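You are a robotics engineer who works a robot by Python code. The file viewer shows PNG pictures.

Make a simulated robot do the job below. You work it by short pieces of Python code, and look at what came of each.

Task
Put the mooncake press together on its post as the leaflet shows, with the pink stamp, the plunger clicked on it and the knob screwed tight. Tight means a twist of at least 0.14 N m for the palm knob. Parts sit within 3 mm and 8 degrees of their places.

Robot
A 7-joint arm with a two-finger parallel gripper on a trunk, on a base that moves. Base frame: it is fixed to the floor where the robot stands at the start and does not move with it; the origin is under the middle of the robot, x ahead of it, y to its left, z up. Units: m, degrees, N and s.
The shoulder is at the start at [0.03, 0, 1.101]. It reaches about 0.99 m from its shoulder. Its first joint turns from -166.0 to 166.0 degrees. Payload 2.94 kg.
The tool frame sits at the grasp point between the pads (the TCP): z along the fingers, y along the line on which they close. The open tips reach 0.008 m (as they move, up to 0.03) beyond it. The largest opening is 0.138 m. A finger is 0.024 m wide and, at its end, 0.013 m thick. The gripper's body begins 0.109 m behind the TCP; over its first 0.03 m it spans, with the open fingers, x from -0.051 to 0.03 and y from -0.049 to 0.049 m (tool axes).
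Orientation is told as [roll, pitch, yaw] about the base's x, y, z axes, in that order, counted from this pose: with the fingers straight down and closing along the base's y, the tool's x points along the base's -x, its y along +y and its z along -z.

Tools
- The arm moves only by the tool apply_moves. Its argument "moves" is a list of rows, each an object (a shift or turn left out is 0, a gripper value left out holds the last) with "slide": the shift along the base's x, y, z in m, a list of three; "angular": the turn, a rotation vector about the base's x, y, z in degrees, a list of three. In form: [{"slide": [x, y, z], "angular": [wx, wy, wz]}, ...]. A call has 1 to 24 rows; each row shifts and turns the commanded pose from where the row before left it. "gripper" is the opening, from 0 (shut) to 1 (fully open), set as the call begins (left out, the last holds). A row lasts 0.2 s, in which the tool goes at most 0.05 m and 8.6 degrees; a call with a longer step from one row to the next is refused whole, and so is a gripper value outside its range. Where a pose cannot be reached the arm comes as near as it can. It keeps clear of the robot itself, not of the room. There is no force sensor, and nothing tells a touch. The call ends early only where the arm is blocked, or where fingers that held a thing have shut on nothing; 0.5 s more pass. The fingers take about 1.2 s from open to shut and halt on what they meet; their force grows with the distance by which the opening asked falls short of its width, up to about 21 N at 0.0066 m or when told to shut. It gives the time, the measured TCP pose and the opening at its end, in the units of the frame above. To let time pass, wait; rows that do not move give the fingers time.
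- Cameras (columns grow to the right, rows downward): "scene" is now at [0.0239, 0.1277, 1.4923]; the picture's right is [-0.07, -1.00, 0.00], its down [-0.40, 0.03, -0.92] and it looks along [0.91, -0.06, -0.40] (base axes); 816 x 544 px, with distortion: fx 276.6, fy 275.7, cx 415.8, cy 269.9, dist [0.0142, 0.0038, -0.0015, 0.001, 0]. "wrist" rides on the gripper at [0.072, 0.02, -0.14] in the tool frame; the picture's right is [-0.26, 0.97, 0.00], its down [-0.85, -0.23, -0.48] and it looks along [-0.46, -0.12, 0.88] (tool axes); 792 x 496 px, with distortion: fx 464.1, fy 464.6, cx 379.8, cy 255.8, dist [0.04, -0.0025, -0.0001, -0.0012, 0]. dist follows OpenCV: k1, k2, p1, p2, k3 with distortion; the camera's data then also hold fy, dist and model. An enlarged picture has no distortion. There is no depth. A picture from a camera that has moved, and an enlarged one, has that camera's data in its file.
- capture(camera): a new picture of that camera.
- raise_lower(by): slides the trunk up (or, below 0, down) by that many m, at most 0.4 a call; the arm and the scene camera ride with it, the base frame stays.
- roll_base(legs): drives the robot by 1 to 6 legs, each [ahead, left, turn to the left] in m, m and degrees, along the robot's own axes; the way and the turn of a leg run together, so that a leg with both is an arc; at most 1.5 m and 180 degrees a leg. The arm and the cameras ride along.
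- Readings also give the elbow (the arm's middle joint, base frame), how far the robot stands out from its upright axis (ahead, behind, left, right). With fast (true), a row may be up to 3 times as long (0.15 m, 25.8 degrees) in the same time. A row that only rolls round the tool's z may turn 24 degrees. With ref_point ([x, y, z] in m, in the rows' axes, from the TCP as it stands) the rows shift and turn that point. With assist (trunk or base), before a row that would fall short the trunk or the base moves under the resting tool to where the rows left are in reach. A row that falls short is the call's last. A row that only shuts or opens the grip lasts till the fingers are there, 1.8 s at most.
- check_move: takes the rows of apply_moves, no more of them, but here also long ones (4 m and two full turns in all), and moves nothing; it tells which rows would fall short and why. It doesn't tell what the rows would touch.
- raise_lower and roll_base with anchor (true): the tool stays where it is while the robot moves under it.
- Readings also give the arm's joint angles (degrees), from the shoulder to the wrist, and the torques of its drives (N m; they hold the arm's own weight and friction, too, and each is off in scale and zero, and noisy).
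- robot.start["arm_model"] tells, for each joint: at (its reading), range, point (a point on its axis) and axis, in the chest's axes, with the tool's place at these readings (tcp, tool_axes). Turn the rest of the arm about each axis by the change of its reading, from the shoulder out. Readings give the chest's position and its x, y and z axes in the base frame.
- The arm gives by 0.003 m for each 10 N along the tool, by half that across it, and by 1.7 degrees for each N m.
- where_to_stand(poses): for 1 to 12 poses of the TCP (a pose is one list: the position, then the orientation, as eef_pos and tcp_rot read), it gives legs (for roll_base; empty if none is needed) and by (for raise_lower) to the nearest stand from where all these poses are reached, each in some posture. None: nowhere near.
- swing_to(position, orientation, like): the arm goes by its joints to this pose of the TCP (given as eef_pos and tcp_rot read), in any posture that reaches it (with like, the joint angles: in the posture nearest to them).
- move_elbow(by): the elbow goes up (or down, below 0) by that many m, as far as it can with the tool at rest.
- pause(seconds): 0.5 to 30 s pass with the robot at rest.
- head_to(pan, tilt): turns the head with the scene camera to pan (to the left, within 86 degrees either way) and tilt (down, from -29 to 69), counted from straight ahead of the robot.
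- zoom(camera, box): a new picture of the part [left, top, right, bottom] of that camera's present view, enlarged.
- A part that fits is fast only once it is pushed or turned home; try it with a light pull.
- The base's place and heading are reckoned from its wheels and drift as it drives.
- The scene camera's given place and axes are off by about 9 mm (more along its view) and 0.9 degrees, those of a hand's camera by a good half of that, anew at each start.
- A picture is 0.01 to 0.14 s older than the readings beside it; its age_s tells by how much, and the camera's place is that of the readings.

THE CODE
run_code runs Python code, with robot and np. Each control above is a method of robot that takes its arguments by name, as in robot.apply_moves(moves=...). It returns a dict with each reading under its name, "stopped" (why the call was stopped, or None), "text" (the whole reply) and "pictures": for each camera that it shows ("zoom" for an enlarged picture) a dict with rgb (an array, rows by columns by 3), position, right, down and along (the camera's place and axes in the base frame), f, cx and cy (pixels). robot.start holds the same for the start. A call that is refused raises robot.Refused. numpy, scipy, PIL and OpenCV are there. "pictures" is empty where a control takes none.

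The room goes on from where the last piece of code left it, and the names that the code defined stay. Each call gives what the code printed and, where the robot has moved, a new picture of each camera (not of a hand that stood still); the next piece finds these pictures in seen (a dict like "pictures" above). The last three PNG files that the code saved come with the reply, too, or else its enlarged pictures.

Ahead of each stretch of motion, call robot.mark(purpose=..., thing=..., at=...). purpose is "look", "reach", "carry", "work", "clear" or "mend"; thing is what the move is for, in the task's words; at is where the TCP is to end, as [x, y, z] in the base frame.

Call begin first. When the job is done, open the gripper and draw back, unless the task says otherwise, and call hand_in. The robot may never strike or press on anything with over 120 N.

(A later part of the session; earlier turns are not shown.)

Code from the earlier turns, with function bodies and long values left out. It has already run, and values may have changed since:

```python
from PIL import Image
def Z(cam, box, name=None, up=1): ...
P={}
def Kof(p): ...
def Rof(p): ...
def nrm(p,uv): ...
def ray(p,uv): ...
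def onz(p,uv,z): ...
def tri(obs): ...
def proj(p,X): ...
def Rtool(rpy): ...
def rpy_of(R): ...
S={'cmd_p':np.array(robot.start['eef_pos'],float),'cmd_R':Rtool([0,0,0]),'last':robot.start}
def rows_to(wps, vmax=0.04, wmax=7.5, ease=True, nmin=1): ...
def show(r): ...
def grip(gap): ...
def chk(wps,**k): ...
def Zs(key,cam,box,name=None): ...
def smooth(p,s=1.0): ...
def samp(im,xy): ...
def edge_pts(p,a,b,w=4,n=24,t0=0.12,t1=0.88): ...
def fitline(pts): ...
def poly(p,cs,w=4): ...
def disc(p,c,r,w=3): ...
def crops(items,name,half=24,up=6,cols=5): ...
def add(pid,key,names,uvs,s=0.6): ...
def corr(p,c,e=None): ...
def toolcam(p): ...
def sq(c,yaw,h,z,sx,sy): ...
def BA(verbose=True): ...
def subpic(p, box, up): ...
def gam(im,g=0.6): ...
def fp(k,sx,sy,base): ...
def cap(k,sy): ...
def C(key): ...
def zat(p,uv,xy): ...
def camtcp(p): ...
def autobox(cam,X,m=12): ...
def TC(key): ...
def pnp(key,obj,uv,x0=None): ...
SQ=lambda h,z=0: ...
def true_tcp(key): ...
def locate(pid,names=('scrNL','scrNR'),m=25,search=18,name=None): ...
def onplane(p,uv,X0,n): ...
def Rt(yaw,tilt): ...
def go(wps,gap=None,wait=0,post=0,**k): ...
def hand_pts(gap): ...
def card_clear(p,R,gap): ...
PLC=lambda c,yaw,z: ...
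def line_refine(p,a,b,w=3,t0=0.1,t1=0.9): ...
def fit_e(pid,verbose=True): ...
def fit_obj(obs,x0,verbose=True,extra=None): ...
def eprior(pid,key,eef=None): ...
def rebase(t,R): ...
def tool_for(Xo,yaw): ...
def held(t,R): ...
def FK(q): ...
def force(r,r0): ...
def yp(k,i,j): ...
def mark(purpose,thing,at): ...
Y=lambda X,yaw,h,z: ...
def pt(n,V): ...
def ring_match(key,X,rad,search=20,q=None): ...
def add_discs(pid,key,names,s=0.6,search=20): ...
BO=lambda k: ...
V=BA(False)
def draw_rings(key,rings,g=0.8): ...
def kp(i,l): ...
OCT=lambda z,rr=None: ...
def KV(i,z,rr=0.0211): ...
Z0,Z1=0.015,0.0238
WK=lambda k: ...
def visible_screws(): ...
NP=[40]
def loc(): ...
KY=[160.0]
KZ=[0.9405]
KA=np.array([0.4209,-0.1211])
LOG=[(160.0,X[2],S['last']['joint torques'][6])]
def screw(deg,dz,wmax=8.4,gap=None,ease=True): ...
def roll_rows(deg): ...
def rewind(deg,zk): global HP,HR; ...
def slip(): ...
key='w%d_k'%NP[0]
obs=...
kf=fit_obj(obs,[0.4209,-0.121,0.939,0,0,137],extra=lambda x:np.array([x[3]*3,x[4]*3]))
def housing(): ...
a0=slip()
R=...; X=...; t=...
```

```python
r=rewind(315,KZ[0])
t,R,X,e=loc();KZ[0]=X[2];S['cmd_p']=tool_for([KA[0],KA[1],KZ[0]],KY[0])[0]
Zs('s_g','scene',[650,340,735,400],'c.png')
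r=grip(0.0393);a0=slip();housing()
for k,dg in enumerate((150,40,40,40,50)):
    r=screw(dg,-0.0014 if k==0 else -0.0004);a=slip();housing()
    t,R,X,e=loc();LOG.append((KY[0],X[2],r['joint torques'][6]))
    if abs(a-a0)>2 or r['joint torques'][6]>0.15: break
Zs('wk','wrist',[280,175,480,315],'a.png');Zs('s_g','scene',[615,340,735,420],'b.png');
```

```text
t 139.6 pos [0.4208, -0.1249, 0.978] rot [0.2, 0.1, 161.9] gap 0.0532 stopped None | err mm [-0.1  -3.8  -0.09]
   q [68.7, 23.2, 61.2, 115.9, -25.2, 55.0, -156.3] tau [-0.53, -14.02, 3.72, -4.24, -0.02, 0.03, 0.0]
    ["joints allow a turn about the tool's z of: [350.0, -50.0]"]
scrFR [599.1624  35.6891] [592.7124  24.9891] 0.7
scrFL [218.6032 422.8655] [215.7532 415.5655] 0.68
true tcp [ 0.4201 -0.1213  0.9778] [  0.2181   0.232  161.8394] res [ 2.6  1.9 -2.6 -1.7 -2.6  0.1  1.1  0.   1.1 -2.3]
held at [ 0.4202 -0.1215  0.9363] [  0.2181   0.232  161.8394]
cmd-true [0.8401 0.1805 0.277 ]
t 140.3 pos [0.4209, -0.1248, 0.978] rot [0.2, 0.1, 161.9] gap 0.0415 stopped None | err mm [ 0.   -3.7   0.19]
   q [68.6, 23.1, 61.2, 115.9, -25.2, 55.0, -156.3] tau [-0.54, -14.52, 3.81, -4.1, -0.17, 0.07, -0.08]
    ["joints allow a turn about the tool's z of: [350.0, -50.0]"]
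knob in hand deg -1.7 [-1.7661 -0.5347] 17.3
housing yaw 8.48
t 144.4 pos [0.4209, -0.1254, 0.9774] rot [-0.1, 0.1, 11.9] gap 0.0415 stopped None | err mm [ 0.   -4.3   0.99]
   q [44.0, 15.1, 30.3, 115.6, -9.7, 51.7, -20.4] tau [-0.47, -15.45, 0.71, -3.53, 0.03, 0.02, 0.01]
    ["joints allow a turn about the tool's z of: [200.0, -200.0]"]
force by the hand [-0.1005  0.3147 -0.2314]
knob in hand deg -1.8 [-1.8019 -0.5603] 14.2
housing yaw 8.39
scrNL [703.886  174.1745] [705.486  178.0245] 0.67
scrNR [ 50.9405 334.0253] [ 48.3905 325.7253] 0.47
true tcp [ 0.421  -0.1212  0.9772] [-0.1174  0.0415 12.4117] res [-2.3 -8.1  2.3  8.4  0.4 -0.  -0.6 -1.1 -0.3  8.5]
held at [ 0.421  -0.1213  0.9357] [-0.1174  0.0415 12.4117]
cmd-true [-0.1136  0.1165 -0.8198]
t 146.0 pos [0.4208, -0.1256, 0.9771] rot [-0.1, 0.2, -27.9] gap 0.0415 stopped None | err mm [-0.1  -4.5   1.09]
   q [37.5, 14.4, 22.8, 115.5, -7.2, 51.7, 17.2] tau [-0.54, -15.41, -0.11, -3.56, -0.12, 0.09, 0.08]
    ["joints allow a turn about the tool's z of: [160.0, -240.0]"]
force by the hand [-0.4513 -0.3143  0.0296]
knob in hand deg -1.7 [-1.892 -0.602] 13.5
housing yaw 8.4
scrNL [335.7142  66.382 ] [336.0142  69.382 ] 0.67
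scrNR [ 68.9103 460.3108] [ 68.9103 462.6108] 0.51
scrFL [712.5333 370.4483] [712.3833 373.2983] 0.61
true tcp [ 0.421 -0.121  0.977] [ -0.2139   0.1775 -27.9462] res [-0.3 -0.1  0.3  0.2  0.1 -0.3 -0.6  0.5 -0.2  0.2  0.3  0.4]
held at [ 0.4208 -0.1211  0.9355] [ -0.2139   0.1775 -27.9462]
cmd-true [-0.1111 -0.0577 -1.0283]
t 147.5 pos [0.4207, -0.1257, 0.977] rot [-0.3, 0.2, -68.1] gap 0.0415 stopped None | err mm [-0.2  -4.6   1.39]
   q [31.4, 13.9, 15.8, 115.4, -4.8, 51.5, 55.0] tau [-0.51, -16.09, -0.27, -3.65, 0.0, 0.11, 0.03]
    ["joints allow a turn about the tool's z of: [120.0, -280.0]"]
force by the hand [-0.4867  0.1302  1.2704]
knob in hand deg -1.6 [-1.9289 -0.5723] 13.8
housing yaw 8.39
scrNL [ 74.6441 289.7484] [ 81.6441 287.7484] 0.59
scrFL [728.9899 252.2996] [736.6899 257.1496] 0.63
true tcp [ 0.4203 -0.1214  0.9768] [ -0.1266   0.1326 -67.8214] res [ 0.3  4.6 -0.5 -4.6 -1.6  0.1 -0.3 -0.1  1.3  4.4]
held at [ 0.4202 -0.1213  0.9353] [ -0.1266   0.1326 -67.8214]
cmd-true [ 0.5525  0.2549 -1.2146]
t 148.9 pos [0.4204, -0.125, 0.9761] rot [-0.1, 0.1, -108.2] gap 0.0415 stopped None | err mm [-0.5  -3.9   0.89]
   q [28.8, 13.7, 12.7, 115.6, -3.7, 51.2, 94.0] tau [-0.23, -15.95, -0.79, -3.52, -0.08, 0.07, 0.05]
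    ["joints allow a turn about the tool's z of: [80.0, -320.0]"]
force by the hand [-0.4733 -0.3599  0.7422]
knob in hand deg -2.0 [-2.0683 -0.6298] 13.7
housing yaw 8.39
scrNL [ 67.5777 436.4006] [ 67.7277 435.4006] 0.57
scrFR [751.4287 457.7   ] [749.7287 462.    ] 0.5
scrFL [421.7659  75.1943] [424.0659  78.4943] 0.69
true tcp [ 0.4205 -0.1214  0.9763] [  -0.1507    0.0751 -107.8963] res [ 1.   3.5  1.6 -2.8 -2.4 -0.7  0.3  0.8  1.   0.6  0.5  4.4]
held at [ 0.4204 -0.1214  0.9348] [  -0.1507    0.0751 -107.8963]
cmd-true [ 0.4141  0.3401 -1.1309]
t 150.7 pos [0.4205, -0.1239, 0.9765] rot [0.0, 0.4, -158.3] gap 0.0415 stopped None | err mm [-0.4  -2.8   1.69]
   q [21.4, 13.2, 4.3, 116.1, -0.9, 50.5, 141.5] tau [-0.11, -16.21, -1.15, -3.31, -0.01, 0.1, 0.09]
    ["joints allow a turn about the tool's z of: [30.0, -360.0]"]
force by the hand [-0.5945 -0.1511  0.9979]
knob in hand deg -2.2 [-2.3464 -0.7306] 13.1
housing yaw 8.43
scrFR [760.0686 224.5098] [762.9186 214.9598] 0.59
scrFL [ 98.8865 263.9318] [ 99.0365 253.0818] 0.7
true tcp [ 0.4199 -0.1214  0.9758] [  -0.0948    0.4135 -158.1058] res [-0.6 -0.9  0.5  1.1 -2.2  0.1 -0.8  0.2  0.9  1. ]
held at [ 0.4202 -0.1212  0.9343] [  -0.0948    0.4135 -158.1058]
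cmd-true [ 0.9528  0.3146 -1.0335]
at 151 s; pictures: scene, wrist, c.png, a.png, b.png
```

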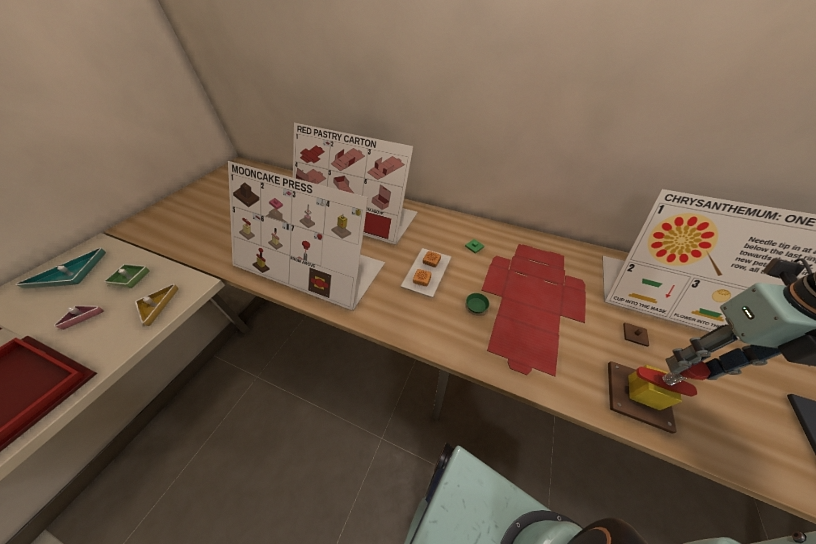

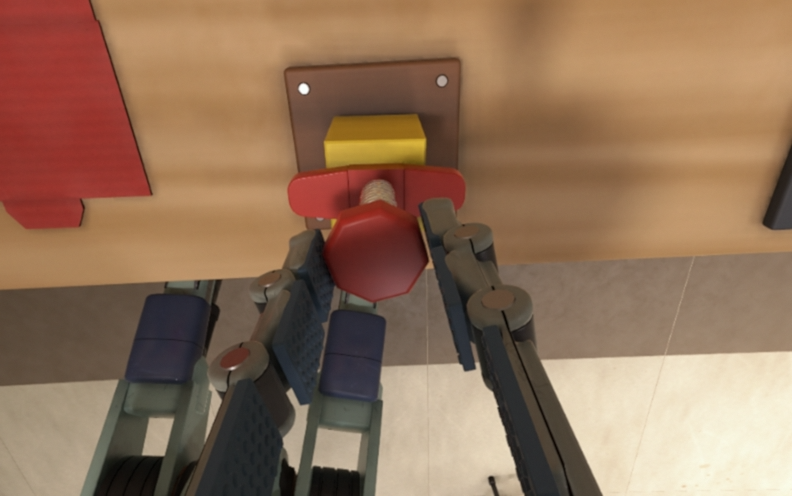

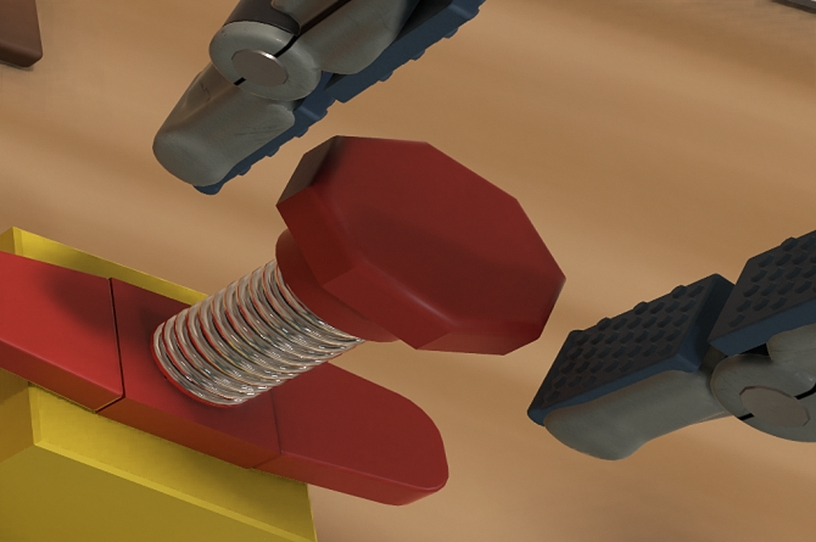

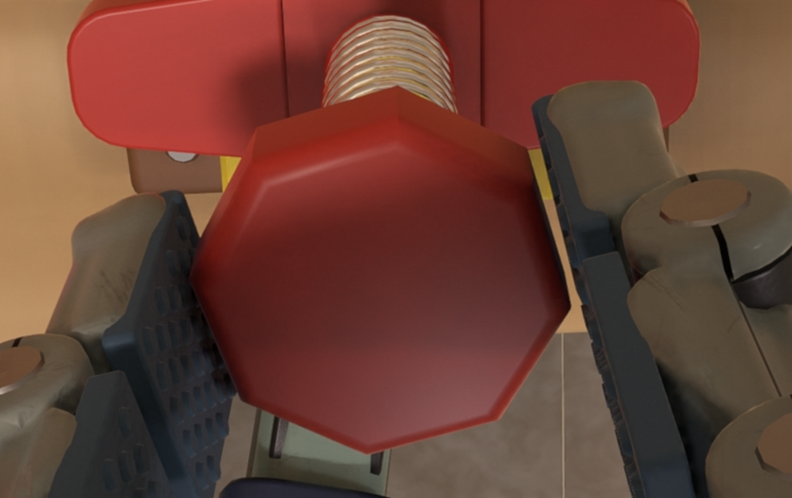

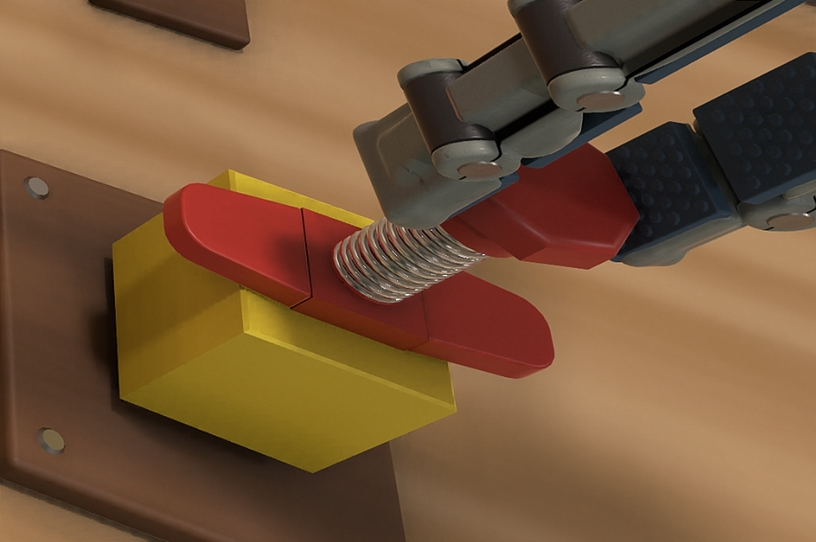

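```python
P['s_k4']=None
r=rewind(315,KZ[0]+0.003)
t,R,X,e=loc();KZ[0]=X[2];S['cmd_p']=tool_for([KA[0],KA[1],KZ[0]],KY[0])[0]
Zs('wk','wrist',[280,175,480,315],'a.png');Zs('s_g','scene',[650,340,735,400],'b.png');Zs('s_g2','scene',[660,352,714,390],'c.png');
```

```text
t 154.5 pos [0.4193, -0.1258, 0.978] rot [0.0, 0.5, 156.9] gap 0.0535 stopped None | err mm [-1.6  -4.7   0.19]
   q [67.6, 22.0, 59.3, 116.2, -23.6, 54.1, -152.9] tau [0.16, -13.51, 3.93, -4.19, -0.02, 0.05, -0.02]
    ["joints allow a turn about the tool's z of: [350.0, -50.0]"]
scrNR [748.5157 389.7107] [753.6657 382.4107] 0.52
scrFR [381.1293  35.96  ] [383.9793  31.41  ] 0.71
scrFL [ 61.4783 427.1361] [ 67.3283 424.9861] 0.66
true tcp [ 0.42   -0.1211  0.9778] [  0.0702   0.4001 156.8092] res [-1.1  3.4  2.3 -0.4 -1.7 -2.7 -0.1  1.6  0.9  0.3  0.5 -4.4]
held at [ 0.4202 -0.1213  0.9363] [  0.0702   0.4001 156.8092]
cmd-true [0.9083 0.0285 0.0385]
at 154 s; pictures: scene, wrist, a.png, b.png, c.png
```

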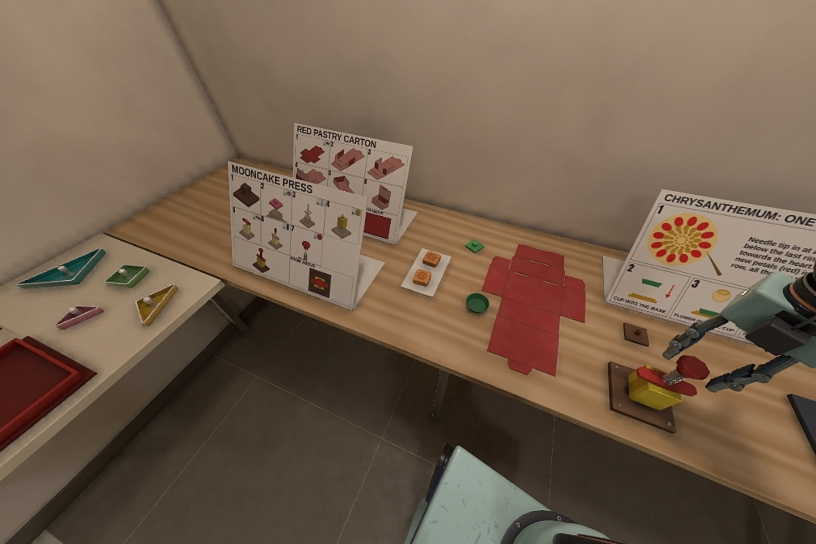

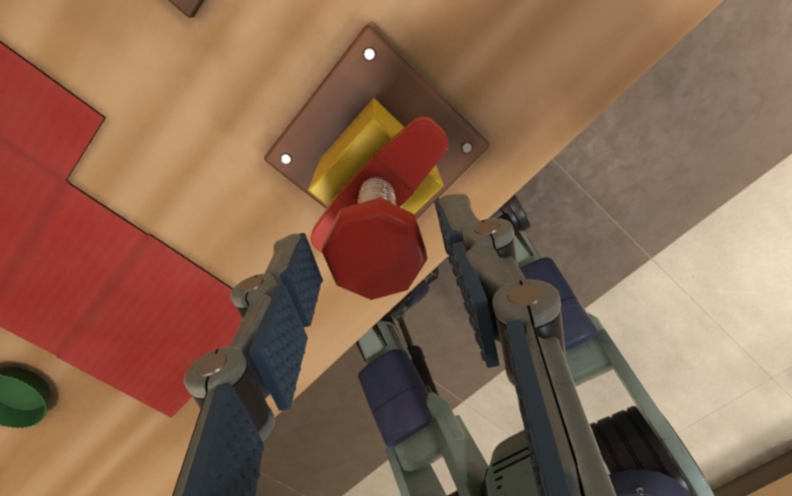

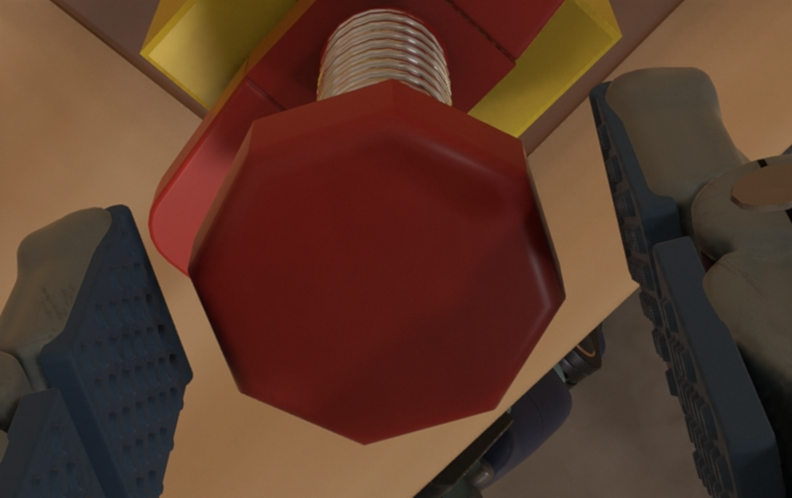

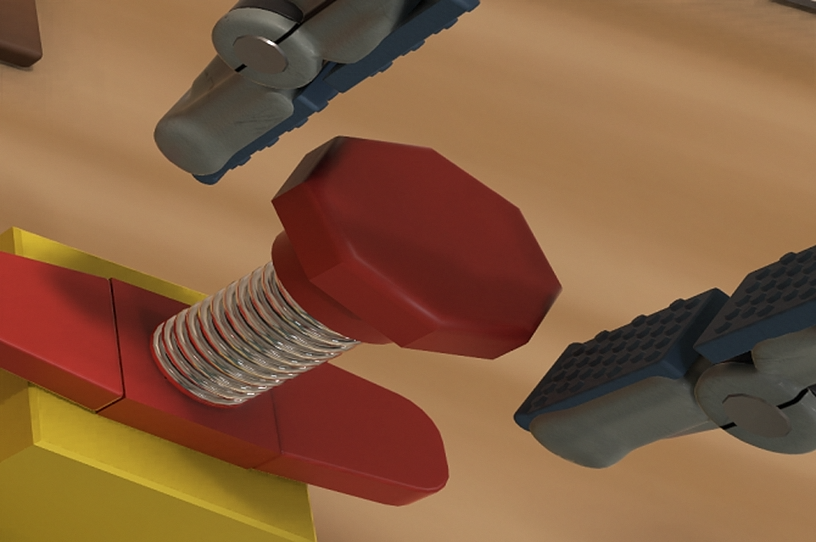

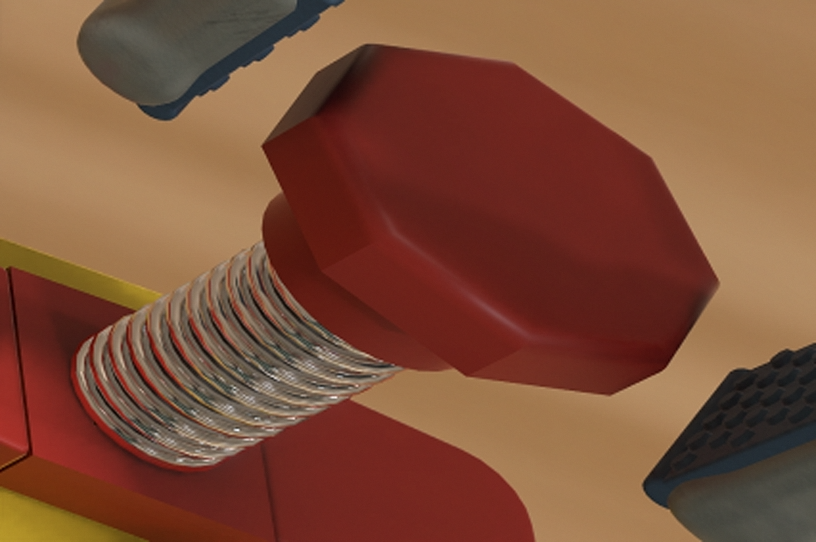

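```python
r=grip(0.0393);a0=slip();housing()
for k,dg in enumerate((65,65,65,65,60)):
    r=screw(dg,-0.0009 if k==0 else -0.0004);a=slip();housing()
    t,R,X,e=loc();LOG.append((KY[0],X[2],r['joint torques'][6]))
    if abs(a-a0)>2 or r['joint torques'][6]>0.15: break
Zs('wk','wrist',[280,175,480,315],'a.png');Zs('s_g','scene',[615,340,735,420],'b.png');
```

```text
t 155.1 pos [0.4194, -0.1256, 0.978] rot [0.0, 0.5, 157.0] gap 0.0417 stopped None | err mm [-1.5  -4.5   0.23]
   q [67.6, 22.0, 59.3, 116.2, -23.6, 54.1, -153.0] tau [-0.31, -13.98, 3.67, -4.15, -0.16, 0.06, -0.06]
    ["joints allow a turn about the tool's z of: [350.0, -50.0]"]
knob in hand deg -2.1 [-0.8205 -0.3817] 19.7
housing yaw 8.4
t 157.3 pos [0.421, -0.1236, 0.9774] rot [-0.3, 0.3, 91.7] gap 0.0417 stopped None | err mm [ 0.1  -2.5   0.53]
   q [55.4, 17.1, 43.8, 116.2, -15.3, 51.9, -95.1] tau [0.64, -15.69, 1.33, -3.89, -0.05, 0.27, 0.15]
    ["joints allow a turn about the tool's z of: [280.0, -120.0]"]
force by the hand [-1.0613 -0.124   1.3829]
knob in hand deg 10.2 [-1.882  -0.4672] 16.1
housing yaw 8.33
scrNR [712.7634  68.2519] [719.0634  67.1019] 0.38
scrFR [ 66.8819 364.0009] [ 68.0319 357.6009] 0.66
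true tcp [ 0.4205 -0.1208  0.977 ] [-0.3656  0.2899 91.9218] res [-2.4 -3.8  2.4  4.   1.1  0.5 -1.2  0.2 -0.9  4.7]
held at [ 0.4208 -0.121   0.9355] [-0.3656  0.2899 91.9218]
cmd-true [ 0.3905 -0.3189 -0.1439]
at 157 s; pictures: scene, wrist, a.png, b.png
```

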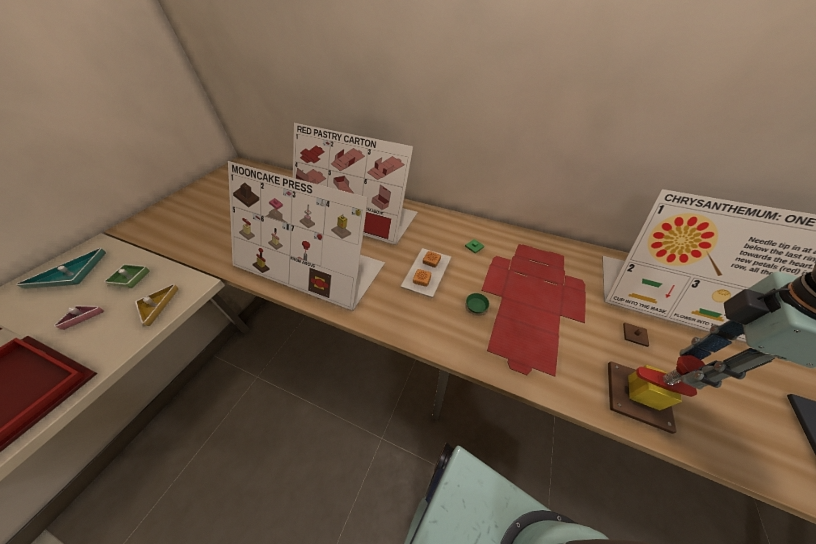

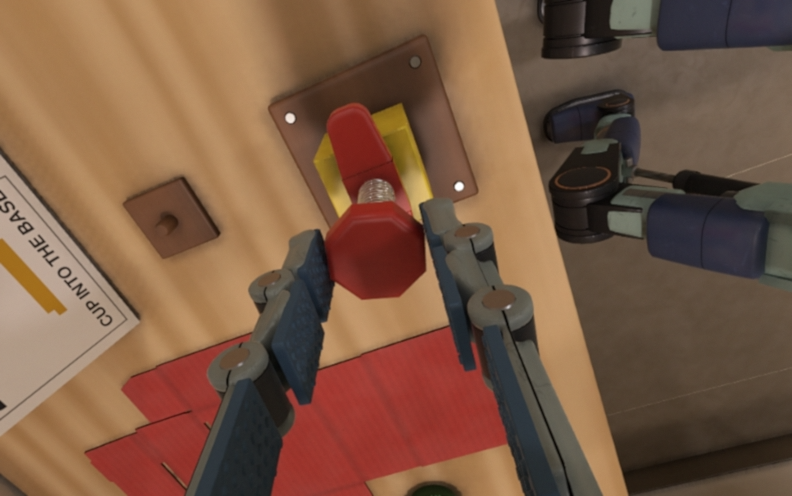

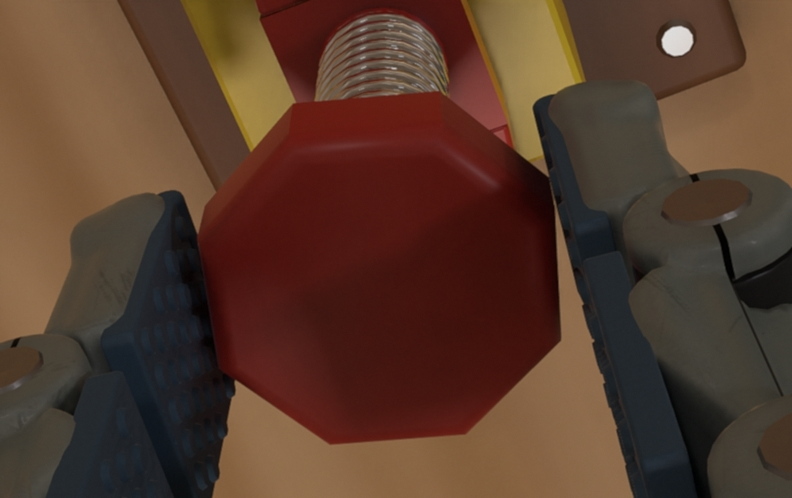

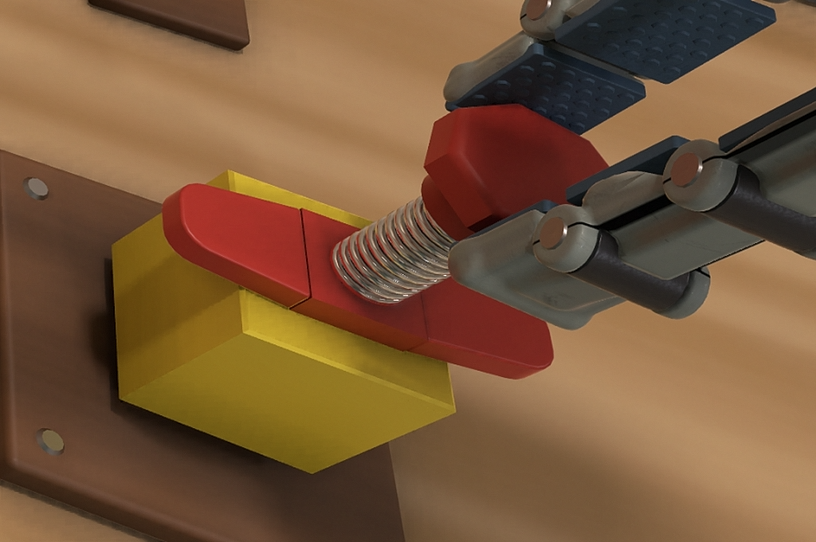

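```python
r=grip(0.036);a0=slip()
for k in range(4):
    r=screw(7,-0.0001,wmax=3.5,ease=False);a=slip();housing()
    print('knob heading',KY[0]+a)
    if r['joint torques'][6]>=0.29 or abs(a-a0)>6: break
Zs('wk','wrist',[280,175,480,315],'a.png');Zs('s_g','scene',[615,340,735,420],'b.png');
```

```text
t 157.8 pos [0.4209, -0.1236, 0.9774] rot [-0.3, 0.3, 91.7] gap 0.0417 stopped None | err mm [ 0.   -2.5   0.53]
   q [55.4, 17.1, 43.8, 116.1, -15.3, 51.9, -95.1] tau [-0.09, -14.41, 1.75, -4.34, -0.1, 0.14, 0.05]
    ["joints allow a turn about the tool's z of: [280.0, -120.0]"]
knob in hand deg 9.5 [-1.7764 -0.5408] 15.8
t 158.5 pos [0.4211, -0.1235, 0.9774] rot [-0.4, 0.3, 85.5] gap 0.0417 stopped None | err mm [ 0.2  -2.4   0.63]
   q [54.2, 16.9, 42.4, 116.1, -14.8, 51.9, -89.3] tau [-0.18, -15.59, 1.2, -4.46, 0.08, 0.11, 0.32]
    ["joints allow a turn about the tool's z of: [280.0, -130.0]"]
force by the hand [-0.3683  0.5018  2.0621]
knob in hand deg 9.6 [-1.7675 -0.5241] 16.1
housing yaw 8.31
knob heading 94.59045844110632
at 158 s; pictures: scene, wrist, a.png, b.png
```

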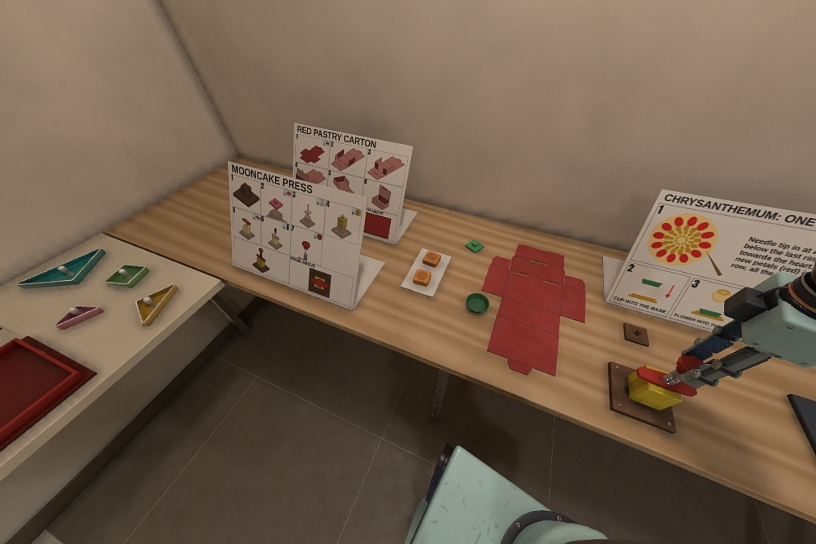

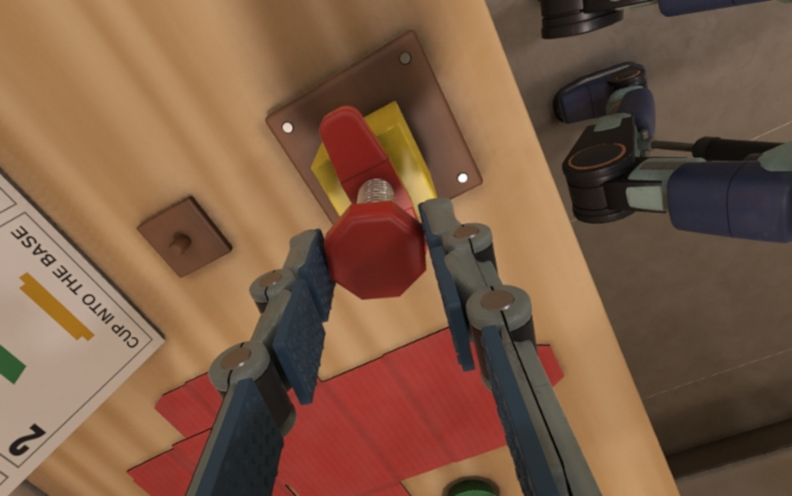

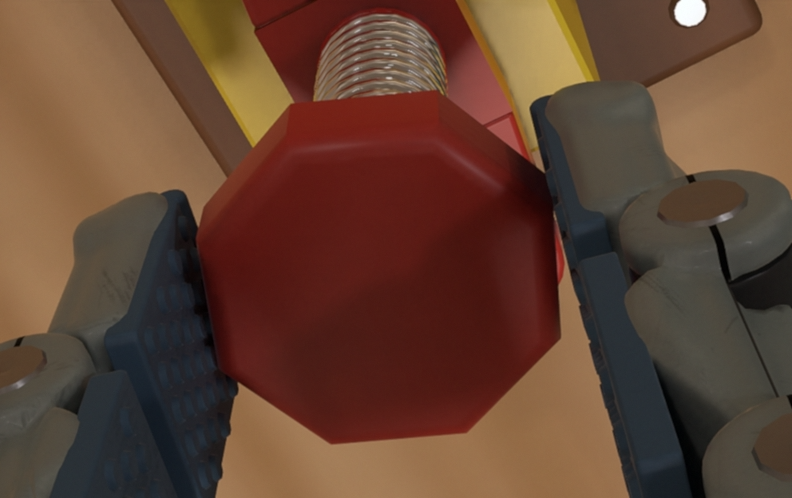

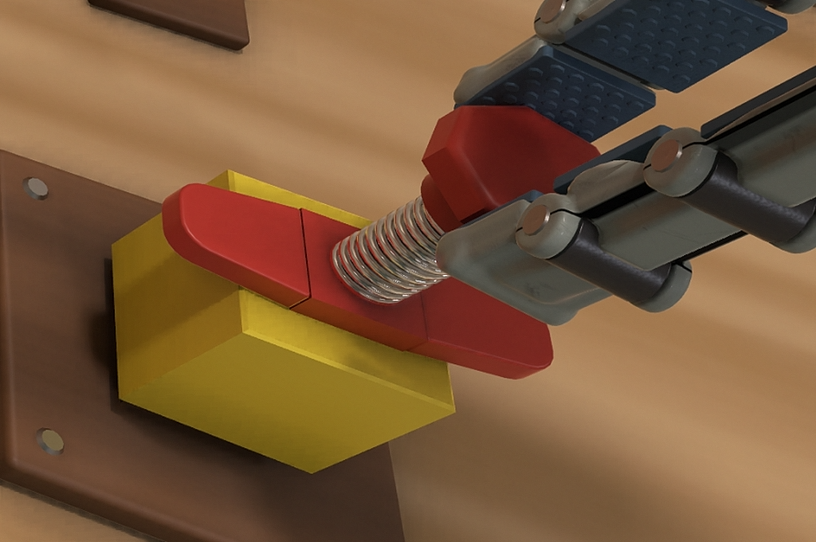

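```python
r=robot.pause(seconds=0.5);print(r['joint torques'],r['tcp_rot'])
assert r['joint torques'][6]>0.22
c=S['cmd_p'].copy()
wps=[(c+[0,0,0.045],None),(c+[-0.02,-0.04,0.12],None)]
mark("clear","palm knob",wps[-1][0])
r=go(wps,gap=0.09,wait=2,vmax=0.035)
NP[0]+=1;pid='w%d'%NP[0]
t,R=locate(pid,('scrNR','scrFR','scrNL'),m=14)
Zs(pid+'_fin','wrist',autobox('wrist',[pt(n,V) for n in ('scrNR','scrFR','scrNL','scrFL')]+Y([0.4207,-0.121,0.96],0,0.022,0)),'a.png');Zs('s_fin','scene',[600,340,730,435],'b.png');
```

```text
[0.0, -15.1, 1.46, -4.3, 0.0, 0.07, 0.33] [-0.3, 0.4, 85.3]
t 161.5 pos [0.4007, -0.1649, 1.0968] rot [-0.3, 0.3, 84.8] gap 0.0904 stopped None | err mm [-0.2  -3.8   0.03]
   q [62.2, 5.8, 41.3, 105.5, -4.3, 69.8, -104.4] tau [-0.56, -12.1, 0.49, -5.24, -0.15, 0.12, 0.04]
    ["joints allow a turn about the tool's z of: [280.0, -70.0]"]
scrNR [473.2961  49.418 ] [473.2961  41.968 ] 0.64
scrFR [102.0245 271.9081] [102.3245 264.6081] 0.66
scrNL [676.6821 420.2002] [676.8321 412.9002] 0.66
true tcp [ 0.4008 -0.1607  1.0976] [-0.2426  0.2654 84.9378] res [ 0.3 -0.2 -0.3  0.2  0.   0.5  0.7  1.7  1.1  1.2 -0.5 -0.2]
at 161 s; pictures: scene, wrist, a.png, b.png
```

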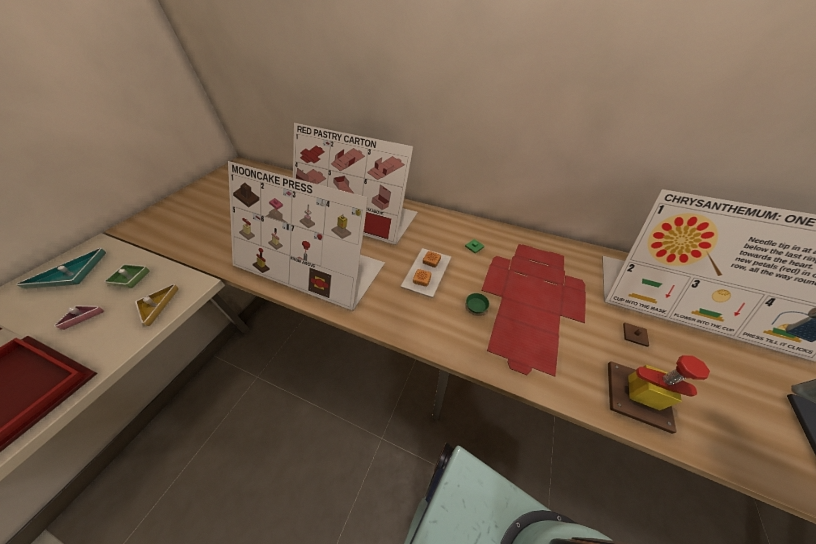

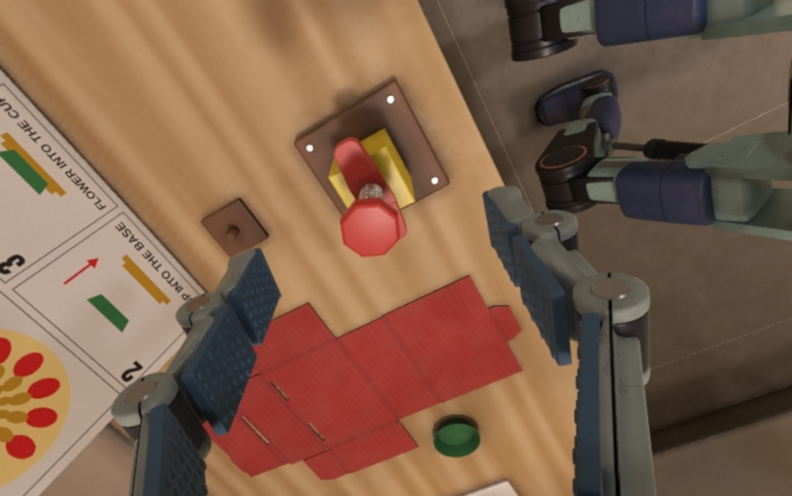

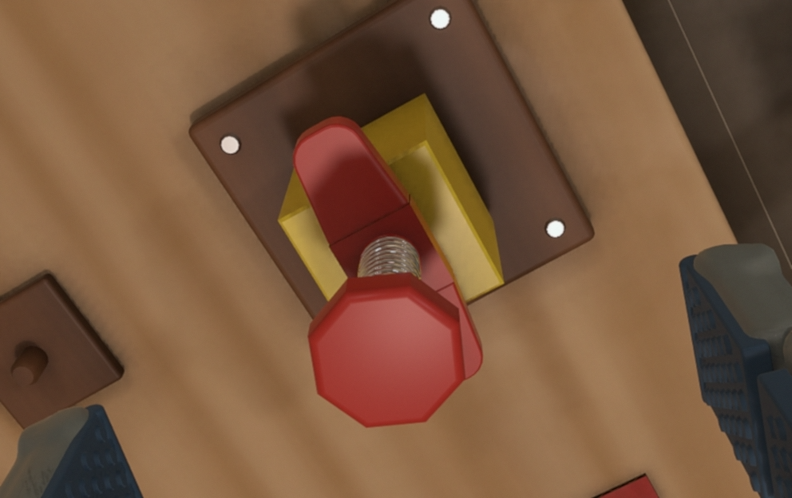

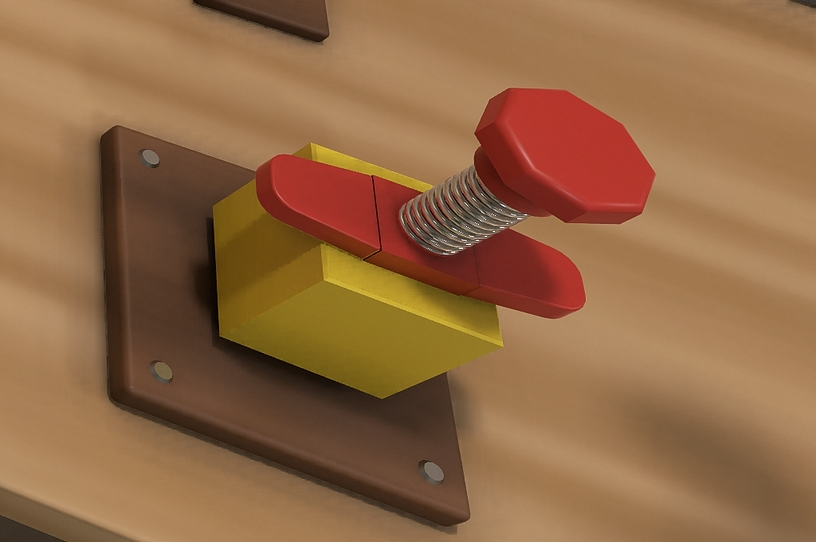

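```python
wf=pid+'_fin';print('post',V['post'])
print('housing');fit_obj([('s_fin',[-.026,-.026,0],(382,399)),('s_fin',[-.026,.026,0],(219,336)),('s_fin',[.026,.026,0],(213,205)),('s_fin',[-.026,-.026,.0608],(504,346)),('s_fin',[-.026,.026,.0608],(324,279)),('s_fin',[.026,.026,.0608],(311,143)),
(wf,[-.026,-.026,0],(425,93)),(wf,[.026,-.026,.0608],(277,219)),(wf,[-.026,.026,.0608],(505,285))],[0.421,-0.121,0.82,0,0,9],extra=lambda x:np.array([x[3]*2,x[4]*2]))
A=onz(C(wf),(330,247),0.893);B=onz(C(wf),(410,202),0.893);A2=onz(C('s_fin'),(372,175),0.893);B2=onz(C('s_fin'),(382,250),0.893)
print('bar',(A+B+A2+B2)/4,np.degrees(np.arctan2(*(A-B)[1::-1])),np.degrees(np.arctan2(*(A2-B2)[1::-1])))
print('knob',tri([(C(wf),(387,359)),(C('s_fin'),(578,149))]))
print('spring foot',onz(C('s_fin'),(432,227),0.894))
```

```text
post [ 0.4207 -0.1209  9.9706  0.0431  0.8145  0.8625]
housing
obj [ 0.4204 -0.1207  0.8216  0.1792  0.246   8.3171] res [ 0.1 -0.5  1.  -0.7  0.4  0.9 -0.9  0.3 -0.   0.   0.1 -0.7  0.6  0.8  1.2  0.6 -1.1 -1.6  0.4  0.5]
bar [ 0.4206 -0.121   0.893 ] 9.954144405372993 9.151434930323088
knob (array([ 0.4206, -0.1213,  0.9622]), [0.27, 0.27])
spring foot [ 0.4221 -0.1226  0.894 ]
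at 161 s; pictures: none, as the robot has not moved
```

```python
Zs(pid+'_sp','wrist',[325,165,425,228]);Zs('s_sp','scene',[650,358,704,394])
rg=[([0.4207,-0.1209,z],0.0092) for z in (0.8945,0.915)]
Image.fromarray(draw_rings(pid+'_sp',rg)).save('a.png');Image.fromarray(draw_rings('s_sp',rg)).save('b.png')
print(P[pid+'_sp']['f']/0.36/1000,'px/mm')
```

```text
10.218333333333334 px/mm
at 161 s; pictures: a.png, b.png
```

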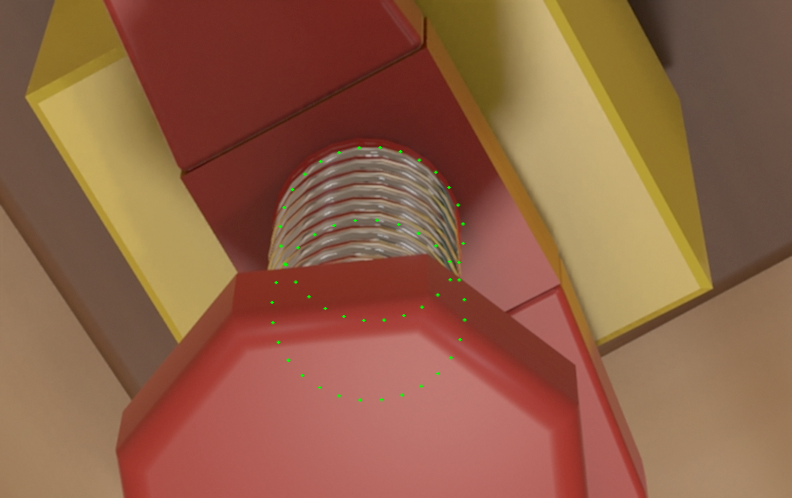

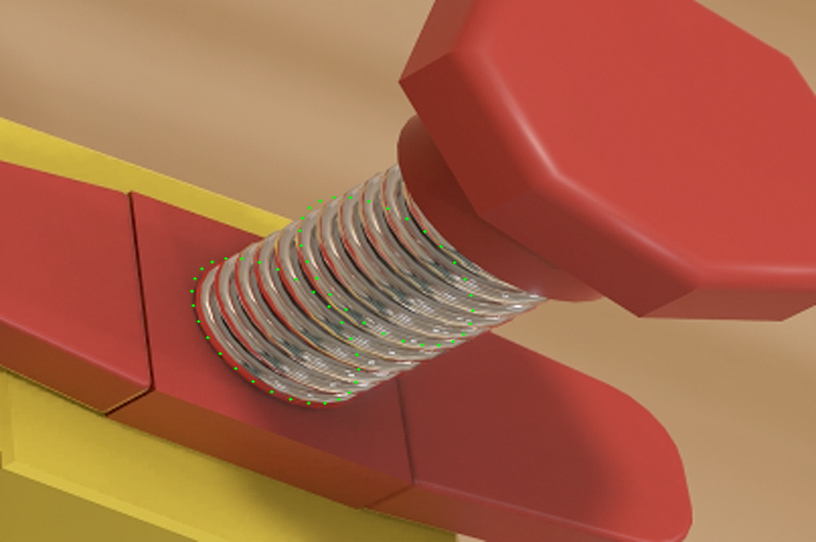

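Request:
hand_in()

```text
Handed in.
```

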